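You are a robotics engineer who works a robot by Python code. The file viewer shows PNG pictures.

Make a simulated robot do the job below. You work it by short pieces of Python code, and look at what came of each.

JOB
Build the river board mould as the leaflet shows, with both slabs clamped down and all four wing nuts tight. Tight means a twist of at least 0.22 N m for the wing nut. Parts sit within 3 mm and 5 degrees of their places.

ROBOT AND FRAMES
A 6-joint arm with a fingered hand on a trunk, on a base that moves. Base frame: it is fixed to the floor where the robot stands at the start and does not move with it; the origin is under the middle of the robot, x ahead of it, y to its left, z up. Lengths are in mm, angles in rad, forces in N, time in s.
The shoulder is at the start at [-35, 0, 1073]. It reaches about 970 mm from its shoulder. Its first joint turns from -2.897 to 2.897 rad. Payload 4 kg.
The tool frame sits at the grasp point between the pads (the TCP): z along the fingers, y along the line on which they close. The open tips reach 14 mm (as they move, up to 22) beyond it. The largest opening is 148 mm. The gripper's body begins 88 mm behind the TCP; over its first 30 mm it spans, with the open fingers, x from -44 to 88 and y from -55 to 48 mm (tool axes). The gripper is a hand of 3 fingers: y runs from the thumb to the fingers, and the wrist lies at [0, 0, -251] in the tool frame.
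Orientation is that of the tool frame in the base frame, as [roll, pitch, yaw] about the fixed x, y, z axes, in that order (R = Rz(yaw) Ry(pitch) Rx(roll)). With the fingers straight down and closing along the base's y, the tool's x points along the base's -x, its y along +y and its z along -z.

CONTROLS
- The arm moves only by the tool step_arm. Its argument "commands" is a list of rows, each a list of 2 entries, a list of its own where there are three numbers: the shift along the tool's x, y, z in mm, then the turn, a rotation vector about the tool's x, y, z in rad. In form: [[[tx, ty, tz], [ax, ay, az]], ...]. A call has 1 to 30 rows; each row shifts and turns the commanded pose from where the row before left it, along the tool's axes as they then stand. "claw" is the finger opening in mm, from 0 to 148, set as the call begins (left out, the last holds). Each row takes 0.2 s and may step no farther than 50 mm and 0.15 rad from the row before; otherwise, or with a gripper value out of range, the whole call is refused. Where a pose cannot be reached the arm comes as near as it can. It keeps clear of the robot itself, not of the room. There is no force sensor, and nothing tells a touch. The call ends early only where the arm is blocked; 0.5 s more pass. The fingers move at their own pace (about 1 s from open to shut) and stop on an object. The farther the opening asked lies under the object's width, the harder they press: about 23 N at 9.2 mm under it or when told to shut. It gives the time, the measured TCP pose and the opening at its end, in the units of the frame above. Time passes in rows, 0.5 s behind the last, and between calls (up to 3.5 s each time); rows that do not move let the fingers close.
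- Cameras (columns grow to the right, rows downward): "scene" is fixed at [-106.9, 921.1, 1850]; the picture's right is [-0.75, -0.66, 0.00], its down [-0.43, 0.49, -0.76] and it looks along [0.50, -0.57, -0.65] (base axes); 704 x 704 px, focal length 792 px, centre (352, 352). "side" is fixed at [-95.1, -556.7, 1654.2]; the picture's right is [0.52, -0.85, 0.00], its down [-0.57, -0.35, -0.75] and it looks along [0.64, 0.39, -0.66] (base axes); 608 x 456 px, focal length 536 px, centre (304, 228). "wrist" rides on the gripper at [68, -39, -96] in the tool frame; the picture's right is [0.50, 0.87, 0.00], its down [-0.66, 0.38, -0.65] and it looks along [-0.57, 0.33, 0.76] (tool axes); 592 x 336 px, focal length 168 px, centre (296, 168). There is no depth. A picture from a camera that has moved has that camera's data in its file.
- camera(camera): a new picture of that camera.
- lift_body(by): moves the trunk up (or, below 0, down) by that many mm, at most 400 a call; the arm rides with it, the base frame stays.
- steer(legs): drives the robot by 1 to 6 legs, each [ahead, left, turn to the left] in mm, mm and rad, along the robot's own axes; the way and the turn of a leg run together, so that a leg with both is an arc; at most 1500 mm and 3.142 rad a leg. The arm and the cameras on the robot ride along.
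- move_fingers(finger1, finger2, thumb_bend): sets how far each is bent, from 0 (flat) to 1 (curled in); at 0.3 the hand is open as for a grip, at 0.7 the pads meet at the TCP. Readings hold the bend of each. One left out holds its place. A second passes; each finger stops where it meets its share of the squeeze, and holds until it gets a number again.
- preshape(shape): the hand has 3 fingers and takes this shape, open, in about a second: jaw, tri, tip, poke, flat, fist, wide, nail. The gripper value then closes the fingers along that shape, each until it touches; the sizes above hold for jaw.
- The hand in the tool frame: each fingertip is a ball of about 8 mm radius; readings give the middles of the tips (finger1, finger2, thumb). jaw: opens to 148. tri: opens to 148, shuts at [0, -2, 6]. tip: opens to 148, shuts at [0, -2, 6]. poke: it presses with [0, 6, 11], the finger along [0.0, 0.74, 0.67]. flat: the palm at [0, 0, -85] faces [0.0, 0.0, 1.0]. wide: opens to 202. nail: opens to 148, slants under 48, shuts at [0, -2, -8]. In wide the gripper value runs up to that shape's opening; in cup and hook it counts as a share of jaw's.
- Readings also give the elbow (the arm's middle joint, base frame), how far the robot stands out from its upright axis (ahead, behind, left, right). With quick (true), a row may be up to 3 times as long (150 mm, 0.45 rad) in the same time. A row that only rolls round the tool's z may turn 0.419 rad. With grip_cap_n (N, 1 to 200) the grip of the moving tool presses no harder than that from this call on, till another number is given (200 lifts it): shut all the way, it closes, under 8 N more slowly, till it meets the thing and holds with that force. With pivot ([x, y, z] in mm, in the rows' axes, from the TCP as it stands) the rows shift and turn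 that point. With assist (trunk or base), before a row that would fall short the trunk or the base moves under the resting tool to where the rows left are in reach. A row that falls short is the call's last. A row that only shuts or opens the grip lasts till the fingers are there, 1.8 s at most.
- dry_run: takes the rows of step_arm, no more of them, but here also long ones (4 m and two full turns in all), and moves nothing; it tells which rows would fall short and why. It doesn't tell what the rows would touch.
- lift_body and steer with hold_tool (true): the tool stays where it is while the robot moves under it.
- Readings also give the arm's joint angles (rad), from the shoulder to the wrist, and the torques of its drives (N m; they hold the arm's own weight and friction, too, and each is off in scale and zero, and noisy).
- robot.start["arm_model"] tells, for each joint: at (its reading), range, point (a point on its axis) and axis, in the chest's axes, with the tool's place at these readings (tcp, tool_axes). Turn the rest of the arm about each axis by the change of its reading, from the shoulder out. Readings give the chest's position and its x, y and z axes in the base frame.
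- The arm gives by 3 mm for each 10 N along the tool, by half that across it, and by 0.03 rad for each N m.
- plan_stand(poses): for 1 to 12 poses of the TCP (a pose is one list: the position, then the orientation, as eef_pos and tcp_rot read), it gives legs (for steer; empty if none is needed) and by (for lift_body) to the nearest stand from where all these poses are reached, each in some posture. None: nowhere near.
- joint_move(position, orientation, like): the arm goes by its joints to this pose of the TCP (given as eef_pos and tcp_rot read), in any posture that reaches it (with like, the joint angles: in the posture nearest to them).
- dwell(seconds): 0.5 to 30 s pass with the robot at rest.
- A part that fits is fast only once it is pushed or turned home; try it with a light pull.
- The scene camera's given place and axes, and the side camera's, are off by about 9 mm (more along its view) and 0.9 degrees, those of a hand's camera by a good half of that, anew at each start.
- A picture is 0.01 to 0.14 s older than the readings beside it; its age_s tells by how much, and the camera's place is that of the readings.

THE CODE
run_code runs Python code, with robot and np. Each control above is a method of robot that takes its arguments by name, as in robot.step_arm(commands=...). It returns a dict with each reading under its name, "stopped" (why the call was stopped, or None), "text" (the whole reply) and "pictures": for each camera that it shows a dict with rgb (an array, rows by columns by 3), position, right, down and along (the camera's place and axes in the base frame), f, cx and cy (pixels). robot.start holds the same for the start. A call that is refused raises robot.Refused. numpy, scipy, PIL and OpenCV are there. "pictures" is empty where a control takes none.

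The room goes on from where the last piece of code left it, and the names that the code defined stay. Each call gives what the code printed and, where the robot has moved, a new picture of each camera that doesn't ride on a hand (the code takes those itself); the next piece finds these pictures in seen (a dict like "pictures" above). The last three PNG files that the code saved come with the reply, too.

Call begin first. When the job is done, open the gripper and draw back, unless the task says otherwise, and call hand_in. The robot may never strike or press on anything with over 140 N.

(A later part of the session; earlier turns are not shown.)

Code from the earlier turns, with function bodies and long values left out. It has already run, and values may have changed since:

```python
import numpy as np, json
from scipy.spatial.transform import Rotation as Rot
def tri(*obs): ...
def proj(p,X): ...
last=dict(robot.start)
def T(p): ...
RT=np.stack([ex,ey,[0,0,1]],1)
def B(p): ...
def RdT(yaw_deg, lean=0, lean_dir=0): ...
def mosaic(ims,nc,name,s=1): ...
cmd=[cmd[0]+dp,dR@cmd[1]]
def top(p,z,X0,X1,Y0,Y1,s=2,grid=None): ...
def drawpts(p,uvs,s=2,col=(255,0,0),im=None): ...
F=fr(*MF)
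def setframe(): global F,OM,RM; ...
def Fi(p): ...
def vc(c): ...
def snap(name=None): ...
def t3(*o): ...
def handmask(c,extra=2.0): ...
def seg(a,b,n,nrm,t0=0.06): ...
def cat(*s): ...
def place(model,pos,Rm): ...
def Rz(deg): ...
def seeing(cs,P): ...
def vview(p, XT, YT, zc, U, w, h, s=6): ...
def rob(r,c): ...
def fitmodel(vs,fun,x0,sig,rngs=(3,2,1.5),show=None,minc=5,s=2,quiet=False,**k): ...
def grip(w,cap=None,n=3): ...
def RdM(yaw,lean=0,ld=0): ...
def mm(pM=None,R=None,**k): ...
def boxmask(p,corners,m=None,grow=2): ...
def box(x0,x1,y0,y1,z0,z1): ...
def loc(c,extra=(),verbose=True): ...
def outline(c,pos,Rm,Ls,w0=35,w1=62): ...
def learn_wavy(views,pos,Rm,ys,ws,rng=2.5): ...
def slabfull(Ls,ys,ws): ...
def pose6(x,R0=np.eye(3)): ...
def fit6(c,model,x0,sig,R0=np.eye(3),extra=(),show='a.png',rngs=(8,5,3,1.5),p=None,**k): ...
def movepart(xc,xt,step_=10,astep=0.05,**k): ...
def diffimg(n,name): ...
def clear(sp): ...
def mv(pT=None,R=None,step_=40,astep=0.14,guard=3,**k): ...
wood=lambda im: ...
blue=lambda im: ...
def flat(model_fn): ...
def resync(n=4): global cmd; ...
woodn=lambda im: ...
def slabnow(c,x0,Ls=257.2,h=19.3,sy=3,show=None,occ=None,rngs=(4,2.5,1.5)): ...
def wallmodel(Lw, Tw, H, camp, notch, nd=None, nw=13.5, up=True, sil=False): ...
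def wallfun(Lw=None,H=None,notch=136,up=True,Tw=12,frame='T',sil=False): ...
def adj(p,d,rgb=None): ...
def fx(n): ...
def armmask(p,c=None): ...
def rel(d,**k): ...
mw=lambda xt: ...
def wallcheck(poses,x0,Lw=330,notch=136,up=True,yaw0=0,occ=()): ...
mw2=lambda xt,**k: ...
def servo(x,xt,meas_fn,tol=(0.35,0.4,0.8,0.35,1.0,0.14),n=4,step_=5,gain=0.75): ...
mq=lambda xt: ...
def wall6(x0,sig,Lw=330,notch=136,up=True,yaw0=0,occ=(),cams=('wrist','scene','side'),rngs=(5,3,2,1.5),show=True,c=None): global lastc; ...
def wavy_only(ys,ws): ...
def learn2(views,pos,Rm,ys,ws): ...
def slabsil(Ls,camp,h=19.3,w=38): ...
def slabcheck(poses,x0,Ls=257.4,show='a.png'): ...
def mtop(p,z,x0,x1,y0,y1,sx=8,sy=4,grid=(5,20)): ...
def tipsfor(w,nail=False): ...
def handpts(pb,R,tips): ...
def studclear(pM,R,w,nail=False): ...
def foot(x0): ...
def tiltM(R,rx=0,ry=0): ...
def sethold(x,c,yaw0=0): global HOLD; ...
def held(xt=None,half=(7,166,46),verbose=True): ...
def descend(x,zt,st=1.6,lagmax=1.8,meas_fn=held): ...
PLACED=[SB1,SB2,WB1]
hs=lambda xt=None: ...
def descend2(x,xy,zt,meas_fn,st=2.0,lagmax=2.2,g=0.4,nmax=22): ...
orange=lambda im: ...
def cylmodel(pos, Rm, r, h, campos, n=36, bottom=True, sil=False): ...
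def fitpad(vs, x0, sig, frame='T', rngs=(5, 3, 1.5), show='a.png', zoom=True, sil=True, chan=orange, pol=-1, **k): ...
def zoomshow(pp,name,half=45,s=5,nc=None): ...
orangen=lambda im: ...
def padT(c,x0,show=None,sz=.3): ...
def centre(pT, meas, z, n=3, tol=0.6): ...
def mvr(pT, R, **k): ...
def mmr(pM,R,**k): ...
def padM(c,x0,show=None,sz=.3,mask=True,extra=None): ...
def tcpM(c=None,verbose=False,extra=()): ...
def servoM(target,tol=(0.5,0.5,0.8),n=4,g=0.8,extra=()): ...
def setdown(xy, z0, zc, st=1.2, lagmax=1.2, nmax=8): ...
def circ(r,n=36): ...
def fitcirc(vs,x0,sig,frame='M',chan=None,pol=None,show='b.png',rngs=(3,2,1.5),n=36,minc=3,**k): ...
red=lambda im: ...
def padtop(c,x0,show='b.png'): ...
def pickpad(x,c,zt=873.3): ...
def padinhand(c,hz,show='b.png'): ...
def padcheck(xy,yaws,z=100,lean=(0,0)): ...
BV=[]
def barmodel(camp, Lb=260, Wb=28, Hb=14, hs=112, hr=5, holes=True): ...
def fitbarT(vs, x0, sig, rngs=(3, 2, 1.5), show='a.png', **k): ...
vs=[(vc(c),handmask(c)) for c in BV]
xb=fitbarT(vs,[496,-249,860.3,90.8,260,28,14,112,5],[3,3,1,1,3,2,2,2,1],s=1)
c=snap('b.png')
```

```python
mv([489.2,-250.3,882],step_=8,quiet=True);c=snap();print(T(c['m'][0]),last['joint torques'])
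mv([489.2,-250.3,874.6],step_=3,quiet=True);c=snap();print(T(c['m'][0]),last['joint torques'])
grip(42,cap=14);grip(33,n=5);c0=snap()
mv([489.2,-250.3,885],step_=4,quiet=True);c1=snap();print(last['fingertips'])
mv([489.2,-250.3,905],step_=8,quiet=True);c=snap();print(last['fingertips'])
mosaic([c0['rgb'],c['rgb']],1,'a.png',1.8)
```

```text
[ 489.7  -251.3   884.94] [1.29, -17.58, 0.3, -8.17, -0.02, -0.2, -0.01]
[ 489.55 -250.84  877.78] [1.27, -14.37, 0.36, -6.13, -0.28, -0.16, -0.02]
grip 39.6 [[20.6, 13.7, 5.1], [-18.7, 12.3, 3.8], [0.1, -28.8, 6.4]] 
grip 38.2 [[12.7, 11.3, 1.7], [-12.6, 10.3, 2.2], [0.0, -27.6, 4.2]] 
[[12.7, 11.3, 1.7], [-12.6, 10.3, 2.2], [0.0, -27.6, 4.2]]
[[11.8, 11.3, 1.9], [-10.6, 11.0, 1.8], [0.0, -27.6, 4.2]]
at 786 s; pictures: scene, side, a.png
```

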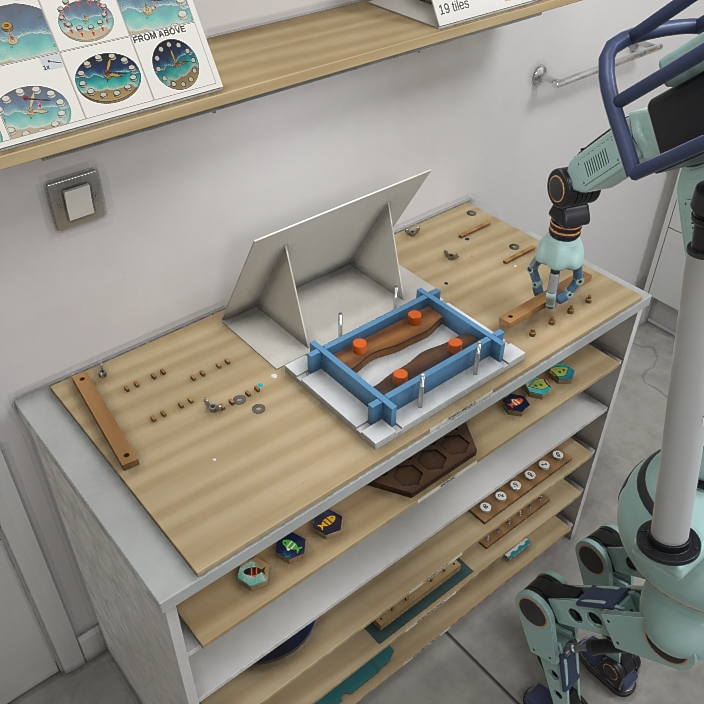

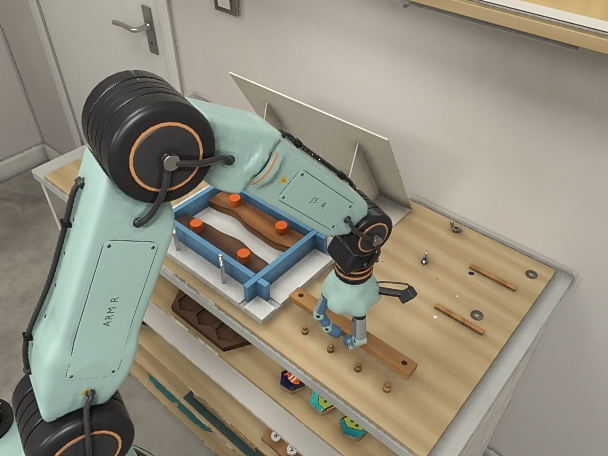

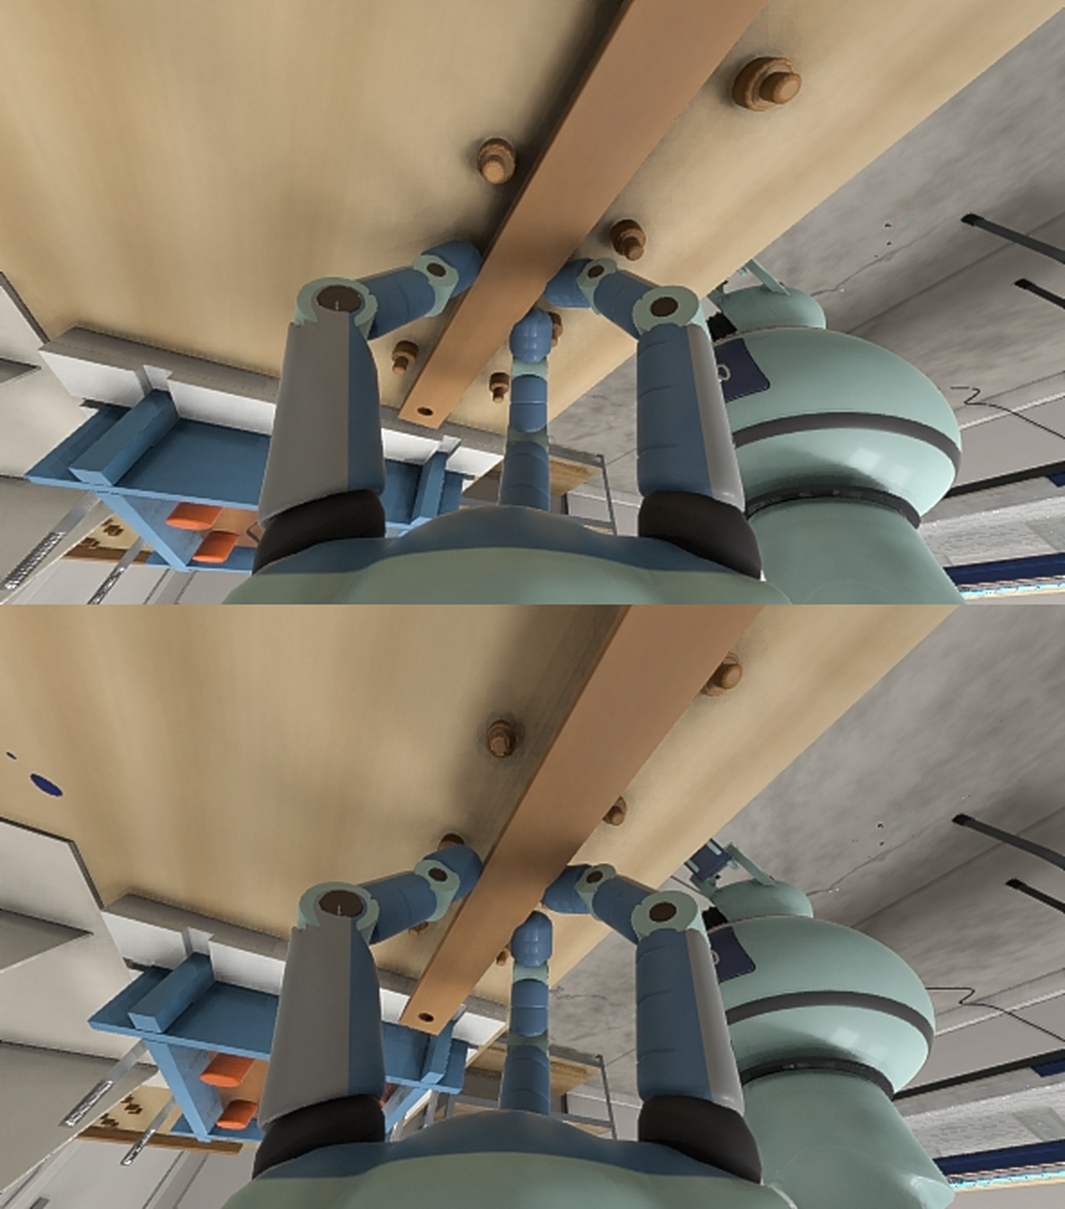

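```python
BAR=dict(Lb=256.8,Wb=27.5,Hb=15.7,hs=112,hr=4.7)
def bar6(x0,sig,yaw0=0,cams=('wrist','scene','side'),rngs=(5,3,2,1.5),show=True,c=None,useloc=True,chan=None,occ=(),quiet=False):
    global lastc
    c=c or snap();lastc=c;R0=Rz(yaw0);pos,Rm=pose6(np.array(x0,float),R0)
    wb=Fi(box(-130,130,-16,16,-1,17)@Rm.T+pos);vs=[]
    for n in cams:
        if n=='wrist':
            if useloc: p=loc(c,PLACED+[wb],verbose=False)
            else: c['v']=c['m'];p=vc(c)
            m=handmask(c)
        else: p=fx(n);m=armmask(p,c)
        for b_ in occ: m=boxmask(p,F(b_),m,grow=1)
        vs.append((p,m))
    mods={id(p):barmodel((p['position']-pos)@Rm,**BAR,holes=(n=='wrist')) for n,(p,m) in zip(cams,vs)}
    fun=lambda x,p:place(mods[id(p)],*pose6(x,R0))
    x=fitmodel(vs,fun,x0,sig,rngs,chan=chan,minc=3,quiet=quiet)
    if show:
        ims=[]
        for n,(p,m) in zip(cams,vs):
            if n=='wrist': ims.append(drawpts(p,proj(p,fun(x,p)[0]),2))
            else:
                uv=proj(p,pos).astype(int);im=drawpts(p,proj(p,fun(x,p)[0]),6);im=np.pad(im,((600,600),(600,600),(0,0)));ims.append(im[6*uv[1]+600-370:6*uv[1]+600+302,6*uv[0]+600-592:6*uv[0]+600+592])
        mosaic(ims,1,'a.png',0.85)
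    pos,Rm=pose6(x,R0);tp,tR=c['v']
    print('  holes(bottom)',[np.round(Fi(pos+Rm@[s*112,0,0]),2).tolist() for s in(1,-1)],'in hand',tR.T@(pos-tp))
    return x
tp,tR=c['m'];x0=np.r_[Fi(tp+tR@[0,-8,13]),0,0,0]
x=bar6(x0,[3,3,4,3,5,3],yaw0=90,useloc=False,rngs=(6,4,3,1.5))
```

```text
fit [ -58.15 -333.49   14.13    0.24    2.05    0.45] sd [0.04 0.13 0.04 0.03 0.15 0.01] n [106, 94, 94] med 0.148
  holes(bottom) [[-59.02, -221.49, 14.62], [-57.27, -445.49, 13.64]] in hand [-1.37 -7.84 15.46]
at 786 s; pictures: a.png
```

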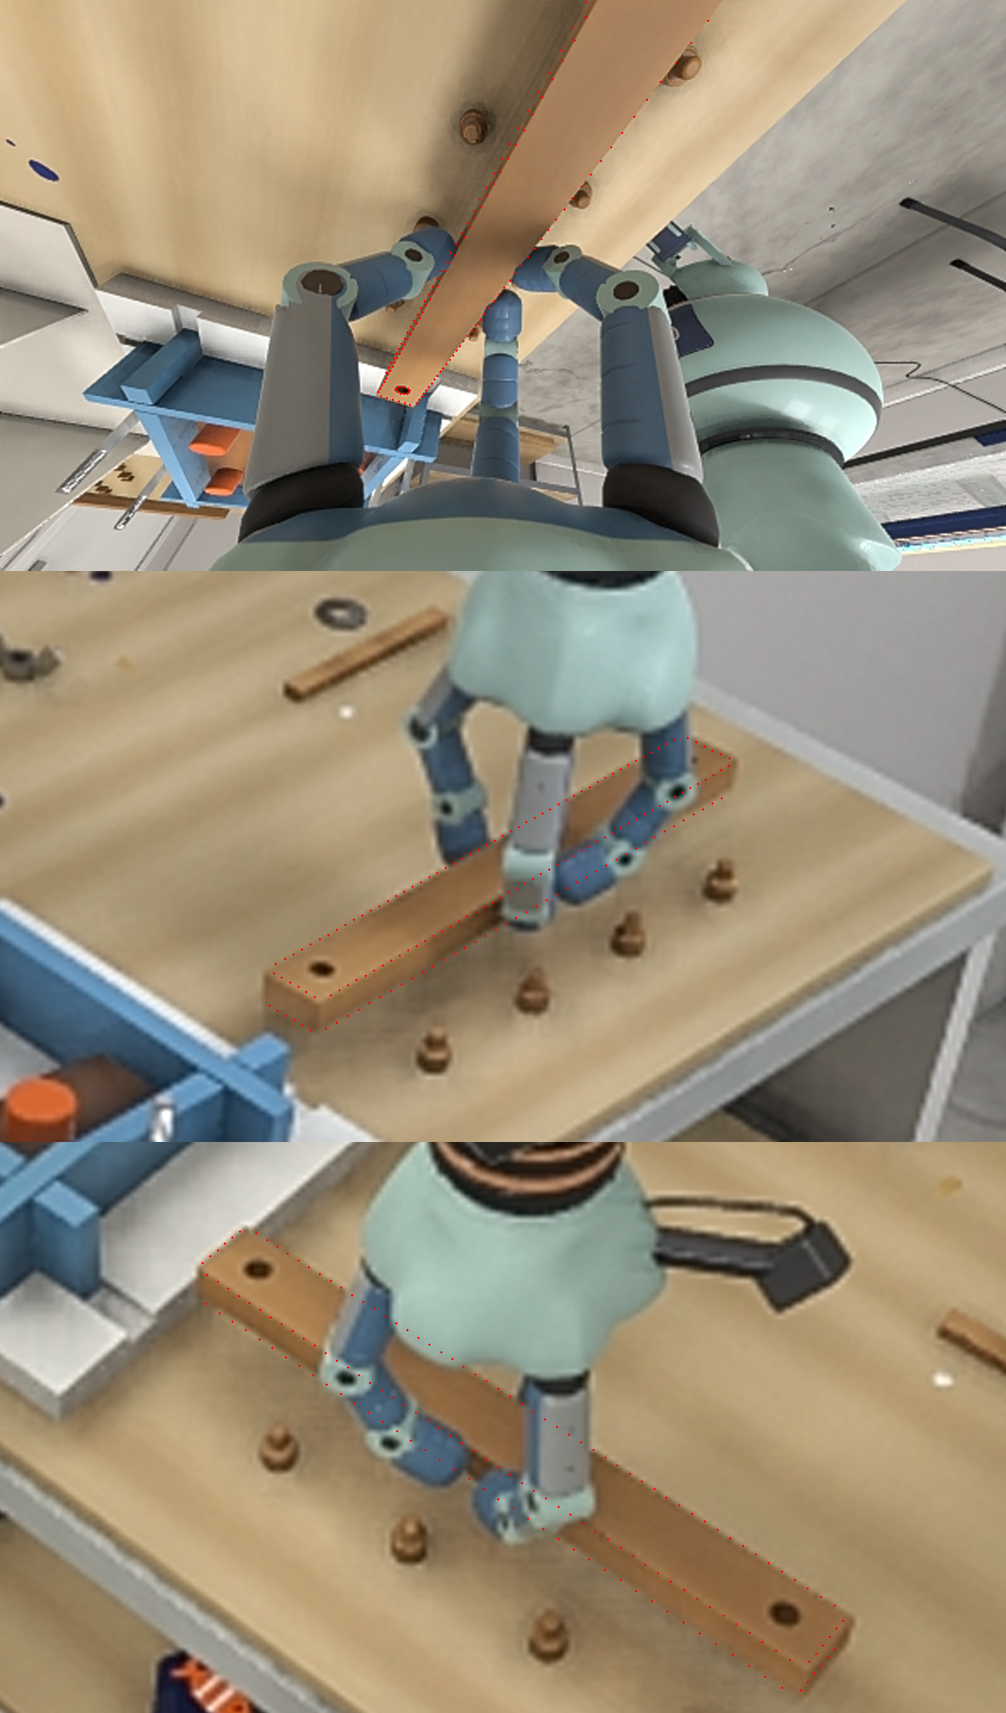

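```python
mv([583,-255,905],step_=15,quiet=True)
mv([583,-255,880],step_=6,quiet=True);c=snap();print(T(c['m'][0]),last['joint torques'])
for z in (877,875.5,874):
    mv([583,-255,z],step_=2,quiet=True);c=snap();print(T(c['m'][0]),last['joint torques'])
    if T(c['m'][0])[2]<876: break
grip(46);grip(58,n=2);mv([585,-255,915],step_=12,quiet=True)
mv([595,-255,925],RdT(-180),quiet=True);mv([598,-255,905],RdT(-89),quiet=True)
c=snap();x=fitbarT([(vc(c),handmask(c))],[591,-255,860.1,91,256.8,27.5,15.7,112,4.8],[3,3,.3,1,.1,.2,.1,.05,.2],s=2,rngs=(5,3,1.5));print(T(c['m'][0]))
```

```text
[ 581.62 -255.5   882.14] [0.76, -22.27, 0.48, -8.67, -0.11, -0.25, -0.02]
[ 582.71 -255.44  878.1 ] [1.55, -21.66, 0.44, -9.52, 0.07, -0.15, -0.03]
[ 582.86 -255.52  878.18] [1.03, -21.58, 0.18, -8.78, -0.02, -0.18, -0.07]
[ 582.54 -256.09  876.18] [1.24, -21.29, 0.05, -8.29, 0.17, -0.15, -0.09]
grip 46.7 [[27.1, 15.1, 5.7], [-29.9, 16.3, 6.0], [-0.2, -31.6, 5.7]] 
grip 59.7 [[35.4, 19.8, 5.8], [-32.9, 20.4, 6.3], [-0.1, -37.4, 5.5]] 
fit [ 589.63 -255.33  860.05   91.15  256.85   27.3    15.64  111.98    4.67] sd [0.08 0.46 0.28 0.02 0.1  0.07 0.1  0.05 0.1 ] n [126] med 0.083
[ 597.34 -255.19  905.77]
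at 801 s; pictures: scene, side, a.png
```

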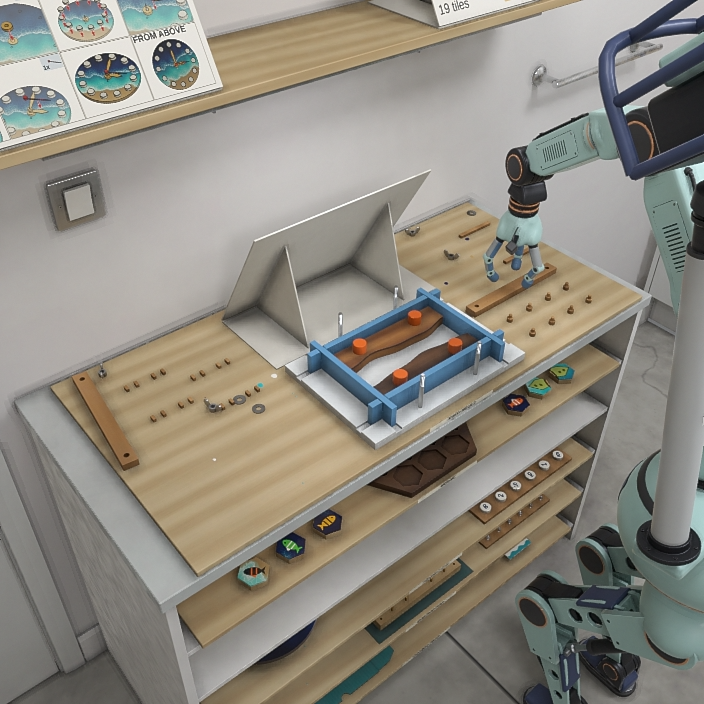

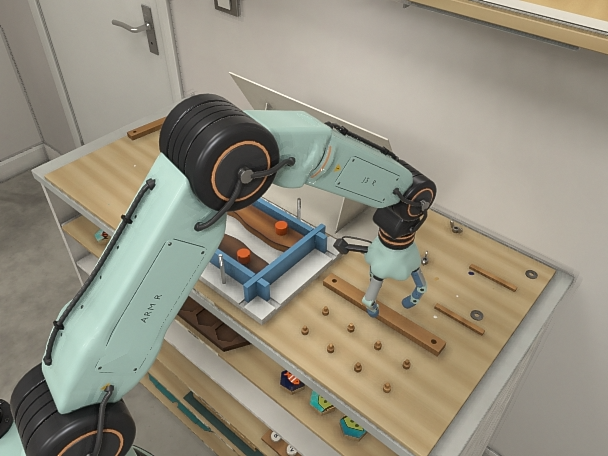

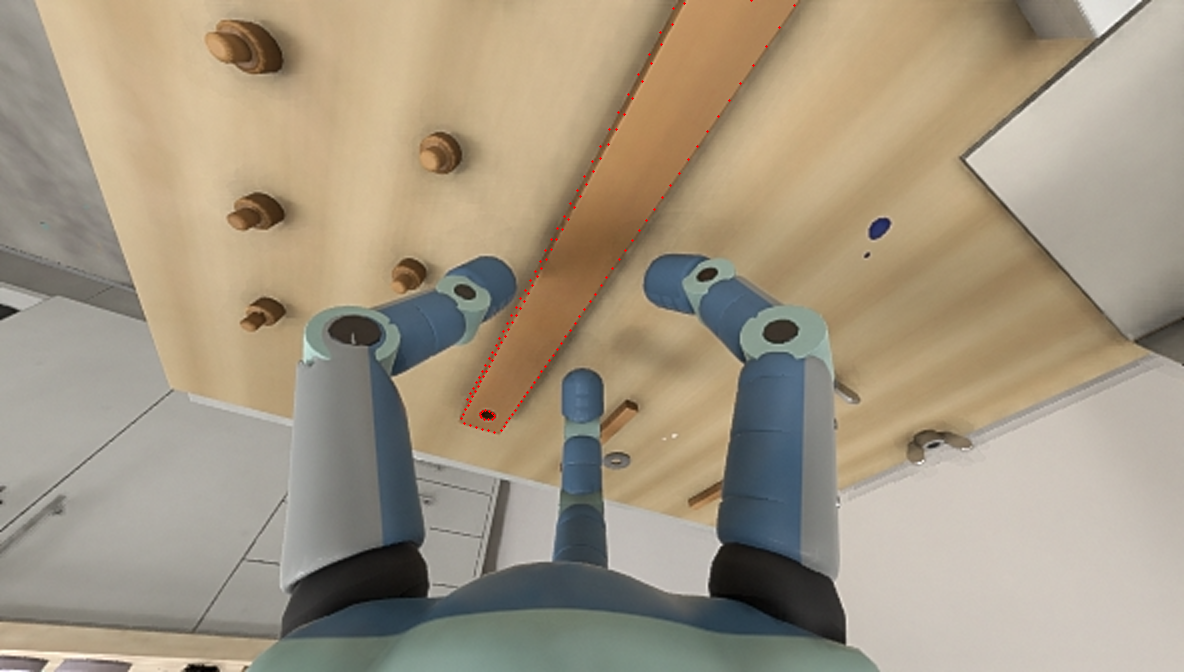

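```python
def gotoT(t,tol=(0.7,0.7,0.6),n=4,g=0.8,verbose=True,zlim=3.5):
    t=np.array(t,float)
    for i in range(n+1):
        c=snap();p=T(c['m'][0]);e=t-p
        if verbose: print('  at',p,'cmd-z',round(T(cmd[0])[2],1),'tq',last['joint torques'][1],last['joint torques'][3])
        if np.all(np.abs(e)<tol) or i==n: break
        d=e*np.where(np.abs(e)>2,1,g)*(np.abs(e)>np.array(tol)*.6);q=T(cmd[0])+d;q[2]=max(q[2],t[2]-zlim);mv(q,quiet=True,step_=5)
    return p,c
mv([597.5,-255.2,880],RdT(-88.85),step_=8,quiet=True)
p,c=gotoT([597.2,-255.2,874.6])
grip(44,cap=14);grip(35,n=5)
mv(T(cmd[0])+[0,0,10],step_=4,quiet=True);mv(T(cmd[0])+[0,0,22],step_=8,quiet=True);c=snap();print(last['fingertips'])
tp,tR=c['m'];x=bar6(np.r_[Fi(tp+tR@[0,-8,13]),0,0,0],[3,3,4,3,5,3],yaw0=90,useloc=False,rngs=(6,4,3,1.5))
```

```text
at [ 597.62 -254.32  881.4 ] cmd-z 880.0 tq -22.64 -9.02
  at [ 597.39 -256.42  876.28] cmd-z 873.2 tq -17.09 -6.28
  at [ 597.1  -256.45  876.64] cmd-z 871.9 tq -17.77 -5.03
  at [ 596.72 -255.9   876.44] cmd-z 871.1 tq -15.66 -5.46
  at [ 596.67 -255.5   876.83] cmd-z 871.1 tq -15.97 -5.18
grip 43.2 [[22.1, 14.4, 3.7], [-23.0, 14.7, 4.1], [-0.3, -27.5, 5.2]] 
grip 39.0 [[17.5, 11.6, 4.5], [-20.1, 12.9, 3.6], [-0.3, -27.5, 5.2]] 
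[[16.1, 13.2, 3.1], [-17.0, 13.0, 2.2], [0.2, -27.3, 6.2]]
fit [  36.21 -337.74   10.97   -0.86   -4.61    0.61] sd [0.06 0.17 0.08 0.03 0.19 0.02] n [114, 103, 112] med 0.14
  holes(bottom) [[35.09, -225.75, 9.24], [37.33, -449.72, 12.7]] in hand [ 2.1  -6.22 15.3 ]
at 809 s; pictures: scene, side, a.png
```

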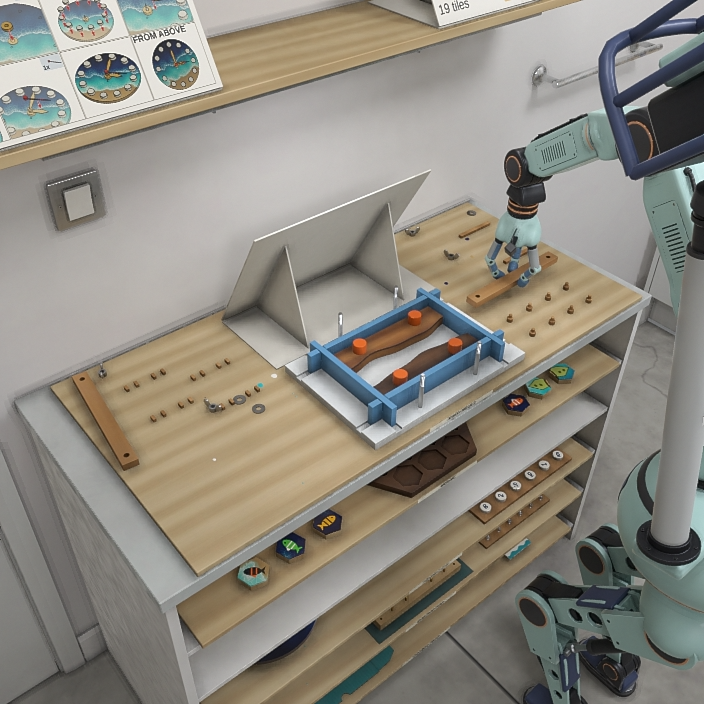

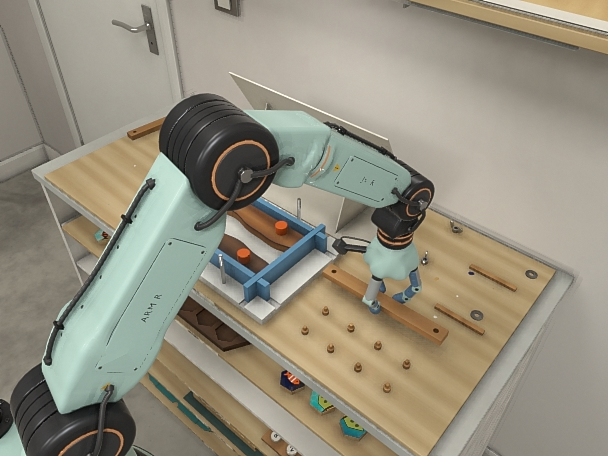

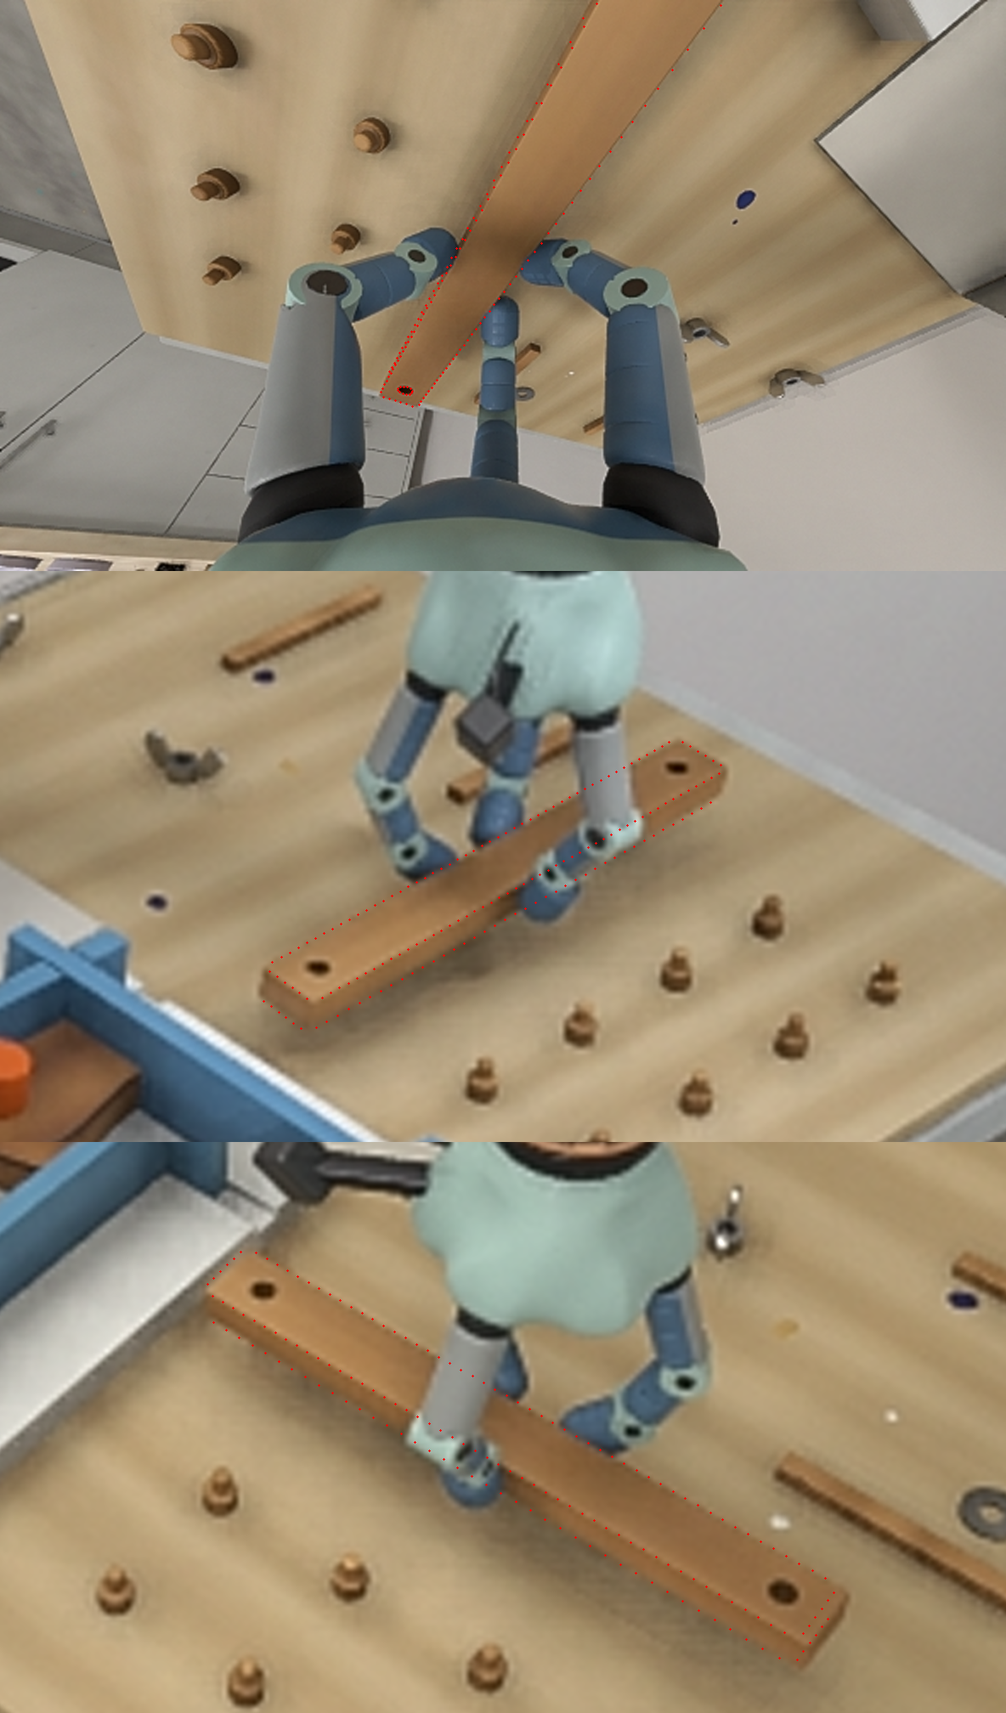

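```python
pos,Rm=pose6(x,Rz(90));tp,tR=lastc['v'];HOLD=(tR.T@(pos-tp),tR.T@Rm@Rz(180),90)
def toolfor(xt):
    pos,Rm=pose6(np.array(xt,float));R=Rm@HOLD[1].T;return T(pos-R@HOLD[0]),R
hb=lambda xt=None: held(xt,half=(16,130,17))
mv([585,-255,1010],step_=20,quiet=True)
pT,R=toolfor([0,-300,118,0,0,0]);mv(pT,R,step_=25,astep=0.1)
mv(*toolfor([0,-70,118,0,0,0]),step_=25,quiet=True)
mv(*toolfor([0,-70,88,0,0,0]),step_=10)
xh=hb();x=bar6(xh,[2,2,2,2,2,1],rngs=(4,3,2,1.5))
```

```text
mv [ 555.8 -206.3 1010.2] err [0.16 0.18 0.41] [ 2.64 -1.52 -4.24] w 37.2 q [0.11, 0.18, 0.0, 1.69, -0.07, 1.1, -1.64] 
mv [552.7  23.7 980.2] err [-2.13  0.82  0.11] [ 1.63  0.47 -8.23] w 36.7 q [-0.39, 0.29, 0.0, 1.63, -0.15, 1.11, -1.11] 
held [ -1.12 -70.05  88.46   0.1   -0.13  -0.44] lag z 0.48 vis-read [0.2, 0.2, 0.2] tq -20.58 -9.79
fit [  1.02 -70.68  85.39  -4.7   -0.54  -0.69] sd [0.11 0.03 0.05 0.12 0.03 0.02] n [107, 105, 113] med 0.153
  holes(bottom) [[113.01, -71.98, 86.5], [-110.96, -69.37, 84.28]] in hand [-0.11 -6.57 18.36]
at 818 s; pictures: scene, side, a.png
```

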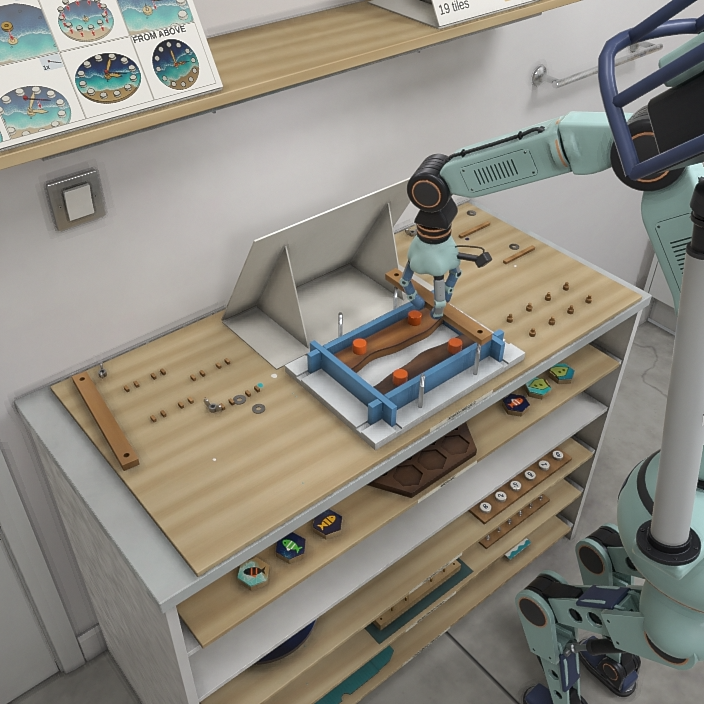

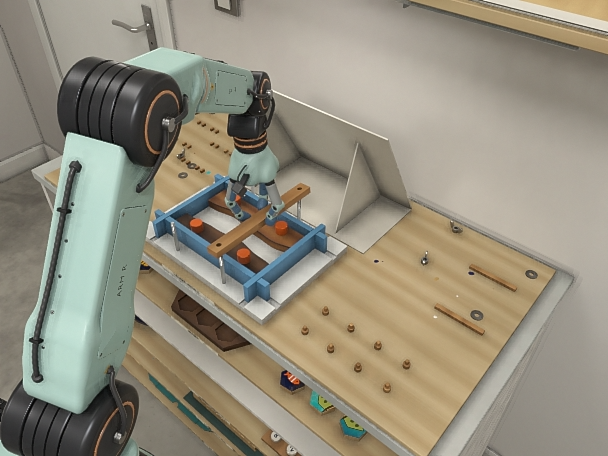

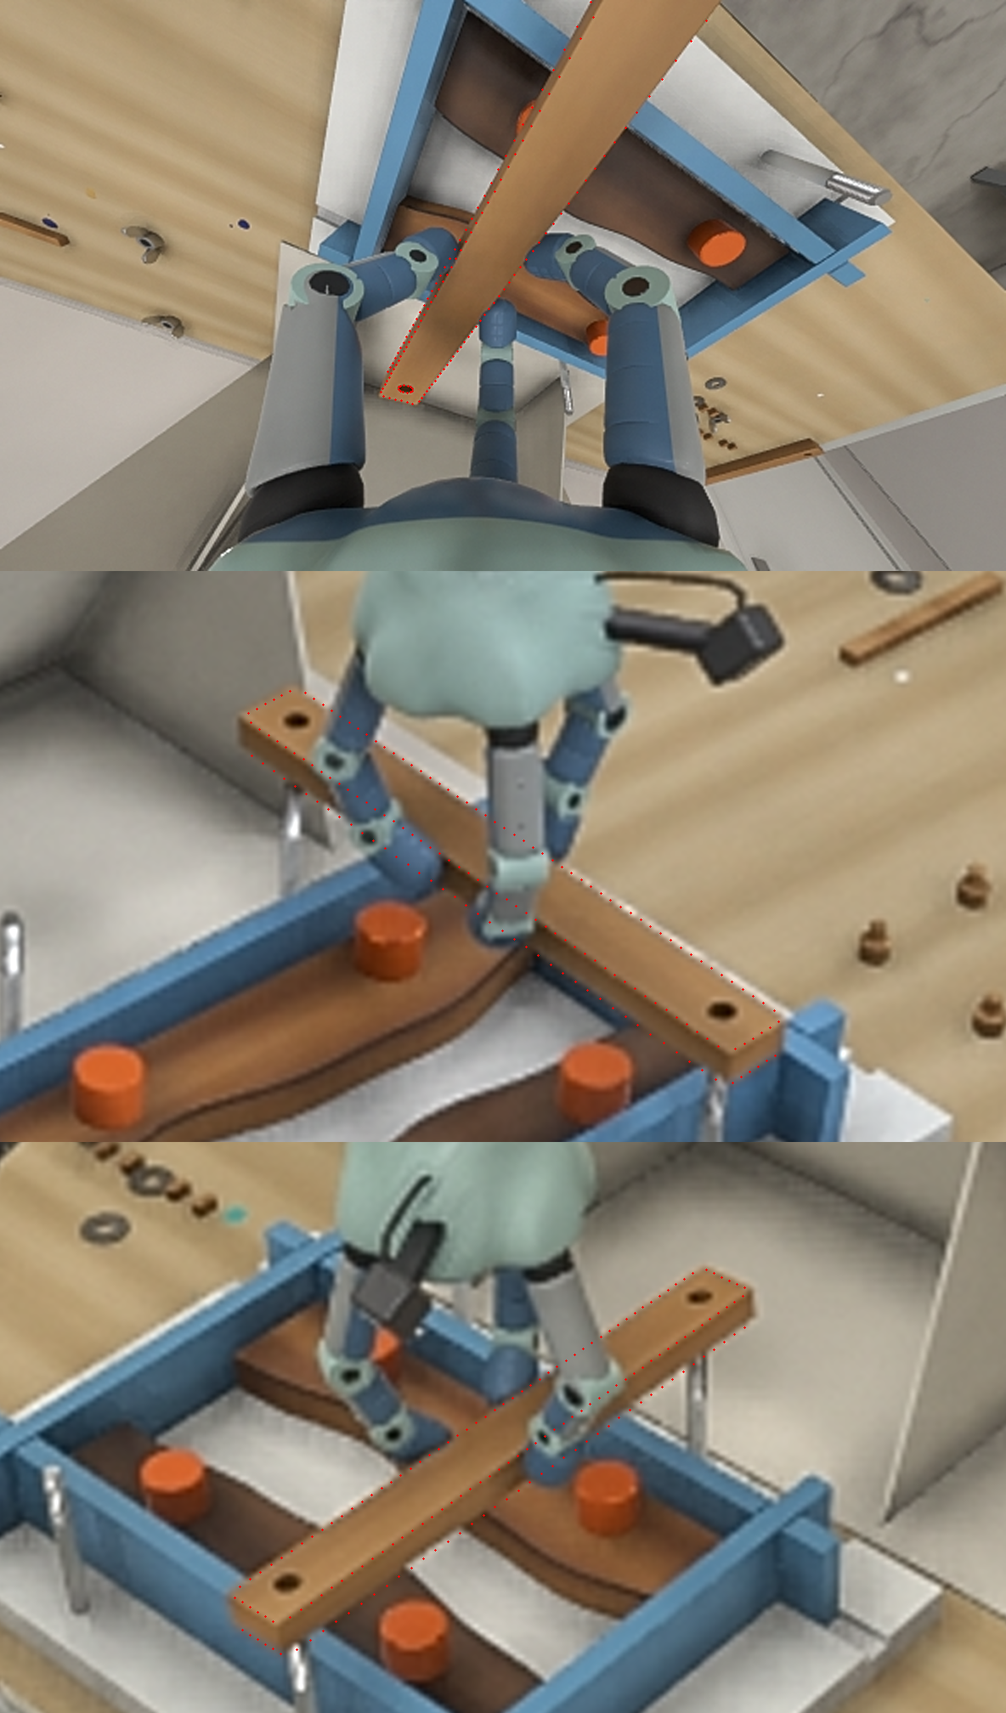

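```python
def darkblob(p,P,rmm=4.8,it=3):
    uv=proj(p,P);d=(P-p['position'])@p['along'];rp=rmm*p['f']/d;g=p['rgb'].astype(float)[...,0]
    for i in range(it):
        n=int(rp*1.5+3);u0,v0=int(uv[0]),int(uv[1]);w=g[v0-n:v0+n+1,u0-n:u0+n+1];yy,xx=np.mgrid[v0-n:v0+n+1,u0-n:u0+n+1]+0.5
        rr=np.hypot(xx-uv[0],yy-uv[1]);msk=rr<rp*1.15+1.0;lo=w[msk].min();hi=np.percentile(w[msk],75)
        wt=np.clip((hi-0.3*(hi-lo))-w,0,None)*msk;uv=np.array([(wt*xx).sum(),(wt*yy).sum()])/wt.sum()
    return uv
def barholes(x,show='b.png',c=None):
    pos,Rm=pose6(np.array(x,float));ps=[fx('scene'),fx('side')];out=[];pp=[]
    for s in(1,-1):
        P=pos+Rm@[s*112,0,15.8];ob=[(p,*darkblob(p,P)) for p in ps];X,e=tri(*ob)
        if c is not None and s==1:
            pw=vc(c);X2,e2=tri(*ob,(pw,*darkblob(pw,P,4.0)));print('   with wrist',Fi(X2),e2)
        out.append(Fi(X));print('  hole top',Fi(X),e);pp+=[(p,X+circ(4.8,12)[0]) for p in ps]
    if show: zoomshow(pp,show,half=30,s=6,nc=4)
    return np.array(out)
H=barholes([0,-70.5,87,0,0,-0.6],c=lastc);print(np.linalg.norm(H[0]-H[1]))
# stud tops on the other side as a check of the fixed cameras
sc_,sd_=fx('scene'),fx('side');zoomshow([(p,F(np.array([sx,70,74.]))+circ(3.5,10)[0]) for sx in(112,-112) for p in (sc_,sd_)],'a.png',half=30,s=6,nc=4)
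```

```text
with wrist [113.01 -70.58 102.01] [0.3, 0.2, 0.2]
  hole top [113.01 -70.54 102.12] [0.2, 0.2]
  hole top [-111.14  -67.59  100.79] [0.1, 0.1]
224.1725850546304
at 818 s; pictures: b.png, a.png
```

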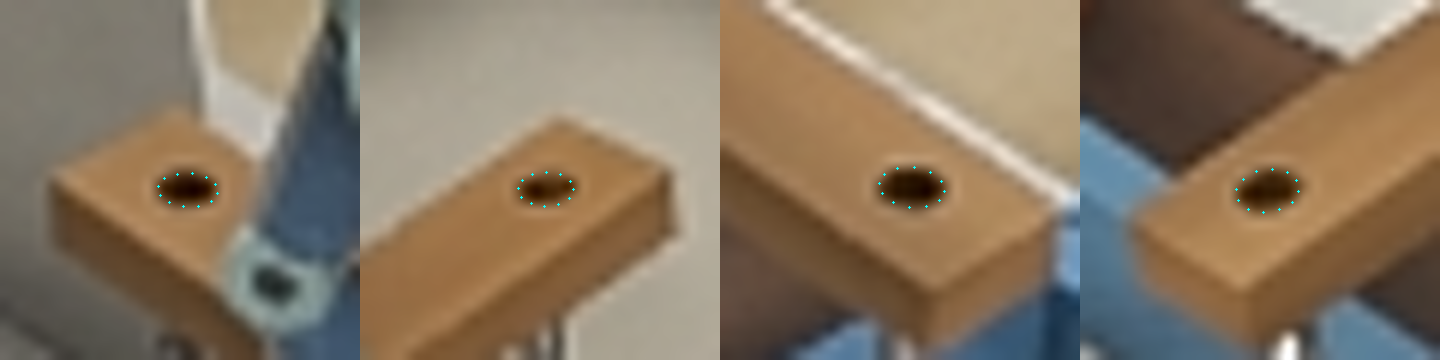

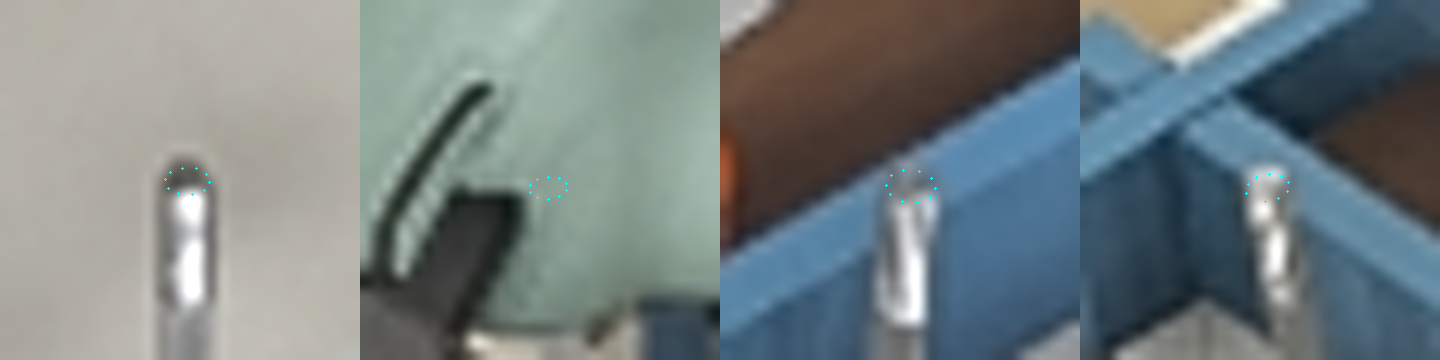

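```python
def barroll(H,c,Hb=None,W=27.3,show='a.png',r0=0):
    ctr=H.mean(0);ax=(H[0]-H[1])/np.linalg.norm(H[0]-H[1]);yv=np.cross([0,0,1.],ax);yv/=np.linalg.norm(yv);R0=np.stack([ax,yv,np.cross(ax,yv)],1)
    vs=[(vc(c),handmask(c))]+[(p,armmask(p,c)) for p in (fx('scene'),fx('side'))]
    def fun(x,p):
        Rm=RM@R0@Rot.from_euler('x',np.radians(x[0])).as_matrix();camp=(p['position']-F(ctr))@RM@R0
        return place(barmodel(camp,256.8,W,x[1],holes=False),F(ctr+[0,x[2],x[3]])-Rm[:,2]*x[1],Rm)
    x=fitmodel(vs,fun,[r0,Hb or 13.5,0,0],[4,.02 if Hb else 2,.2,.2],(2,1.5),minc=3)
    if show:
        p=vs[0][0];ims=[drawpts(p,proj(p,fun(x,p)[0]),4)[:672,900:1900]]
        for p,m in vs[1:]:
            uv=proj(p,F(ctr)).astype(int);im=drawpts(p,proj(p,fun(x,p)[0]),7);im=np.pad(im,((600,600),(600,600),(0,0)));ims.append(im[7*uv[1]+600-336:7*uv[1]+600+336,7*uv[0]+600-500:7*uv[0]+600+500])
        mosaic(ims,1,show,0.8)
    return x
for r0 in (-3,0,3): x=barroll(H,lastc,r0=r0)
vs=[(vc(c),handmask(c)) for c in (BV[0],BV[2])]
fitbarT(vs,[496,-249.9,861.5,91,256.8,27.4,14,112,4.8],[3,3,2,1,.2,1,2,.05,1],show=None)
```

```text
fit [-5.14 14.2  -0.36 -0.56] sd [0.17 0.11 0.03 0.05] n [93, 102, 113] med 0.19
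fit [-5.15 14.24 -0.36 -0.56] sd [0.17 0.11 0.03 0.05] n [94, 102, 112] med 0.19
fit [-5.14 14.25 -0.36 -0.55] sd [0.17 0.11 0.02 0.05] n [96, 102, 113] med 0.191
fit [ 495.97 -249.14  860.14   90.98  256.87   27.67   14.54  111.99    4.81] sd [0.02 0.11 0.13 0.01 0.2  0.04 0.13 0.05 0.06] n [142, 116] med 0.15
at 818 s; pictures: a.png
```

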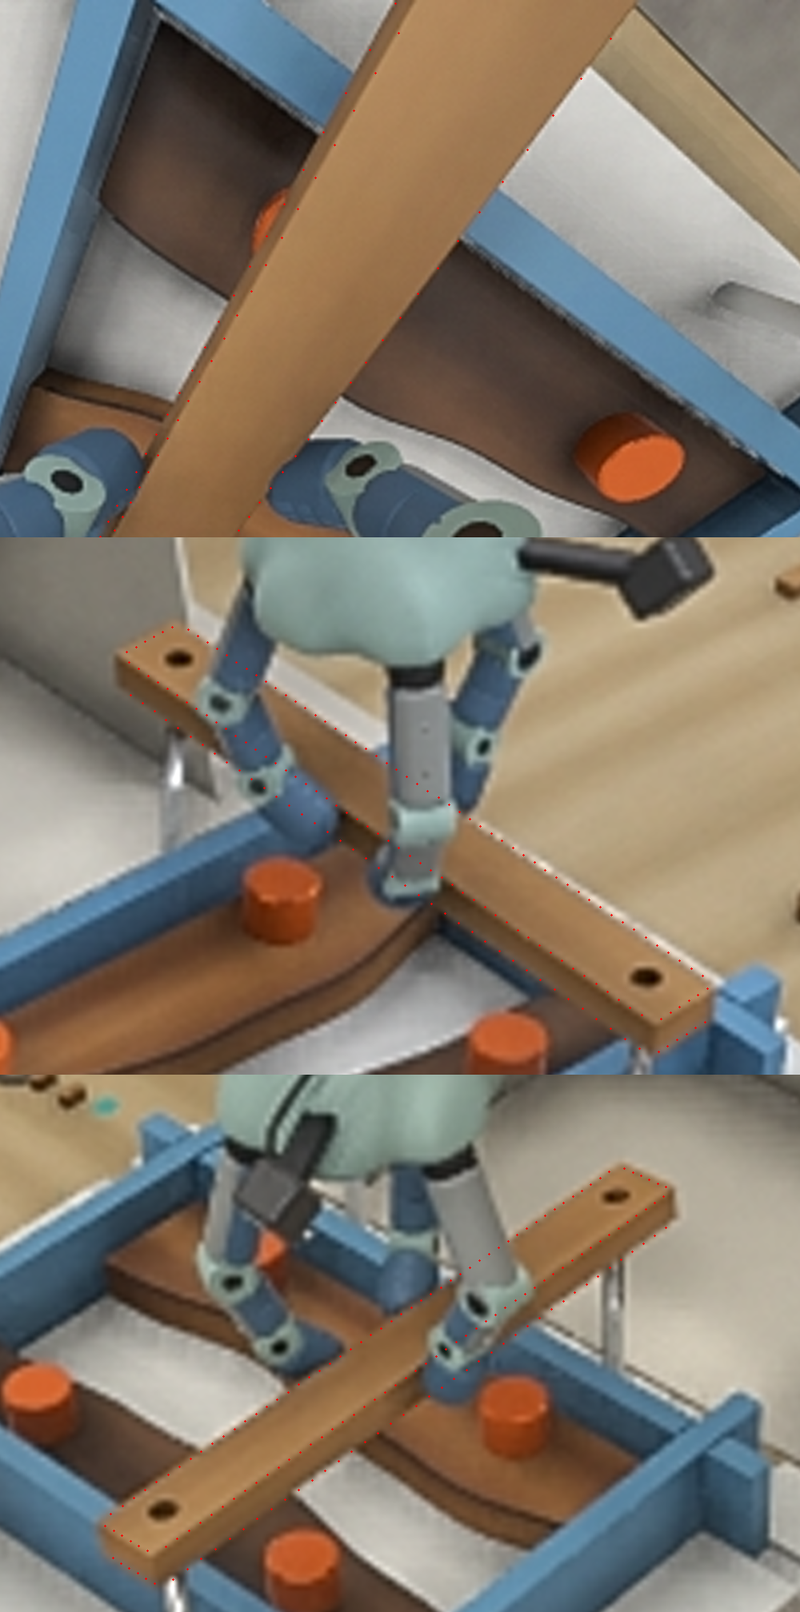

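```python
BAR['Hb']=14.2
def barpose(xg,show=None):
    global lastc
    c=snap();pos,Rm=pose6(np.array(xg,float));loc(c,PLACED+[Fi(box(-130,130,-16,16,-1,17)@Rm.T+pos)],verbose=False);lastc=c
    pos,Rm=pose6(np.array(xg,float));ps=[fx('scene'),fx('side')];out=[]
    for s in(1,-1):
        P=pos+Rm@[s*112,0,14.2];X,e=tri(*[(p,*darkblob(p,P)) for p in ps]);out.append(Fi(X));assert max(e)<1,e
    H=np.array(out);r=barroll(H,c,Hb=14.2,show=show,r0=xg[3]);ax=H[0]-H[1];assert abs(np.linalg.norm(ax)-224)<1.5
    ang=np.array([r[0],-np.degrees(ax[2]/224),np.degrees(ax[1]/224)]);zb=Rot.from_rotvec(np.radians(ang)).as_matrix()[:,2]
    x=np.r_[H.mean(0)+[0,r[2]/2,r[3]/2]-zb*14.2,ang];print('bar',x,'bottom holes',np.round(H+[0,r[2]/2,r[3]/2]-zb*14.2,2).tolist());return x
x=barpose([0.95,-70.6,86.9,-5,-.34,-.75]);sethold(x,lastc,90)
xh=servo(x,[0,-70,84,0,0,0],hb,tol=(0.4,0.4,1.2,0.8,0.5,0.3),n=3)
x=barpose(xh,'a.png')
```

```text
fit [-5.11 14.2  -0.34 -0.57] sd [0.17 0.02 0.03 0.05] n [93, 102, 114] med 0.189
bar [  0.99 -70.51  87.03  -5.11  -0.34  -0.76] bottom holes [[113.08, -71.99, 87.7], [-111.09, -69.03, 86.37]]
held [  1.36 -70.11  84.26  -0.1   -0.42   0.1 ] lag z 0.71 vis-read [0.0, -1.1, -0.4] tq -20.51 -9.64
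held [  0.24 -70.12  84.4   -0.09  -0.31   0.07] lag z 0.84 vis-read [-0.2, 0.2, -0.1] tq -19.64 -10.66
fit [ 0.04 14.21  0.1  -0.33] sd [0.15 0.02 0.02 0.04] n [93, 107, 113] med 0.109
bar [  0.2  -70.27  84.04   0.04  -0.46   0.04] bottom holes [[112.39, -70.2, 84.94], [-111.99, -70.35, 83.14]]
at 819 s; pictures: scene, side, a.png
```

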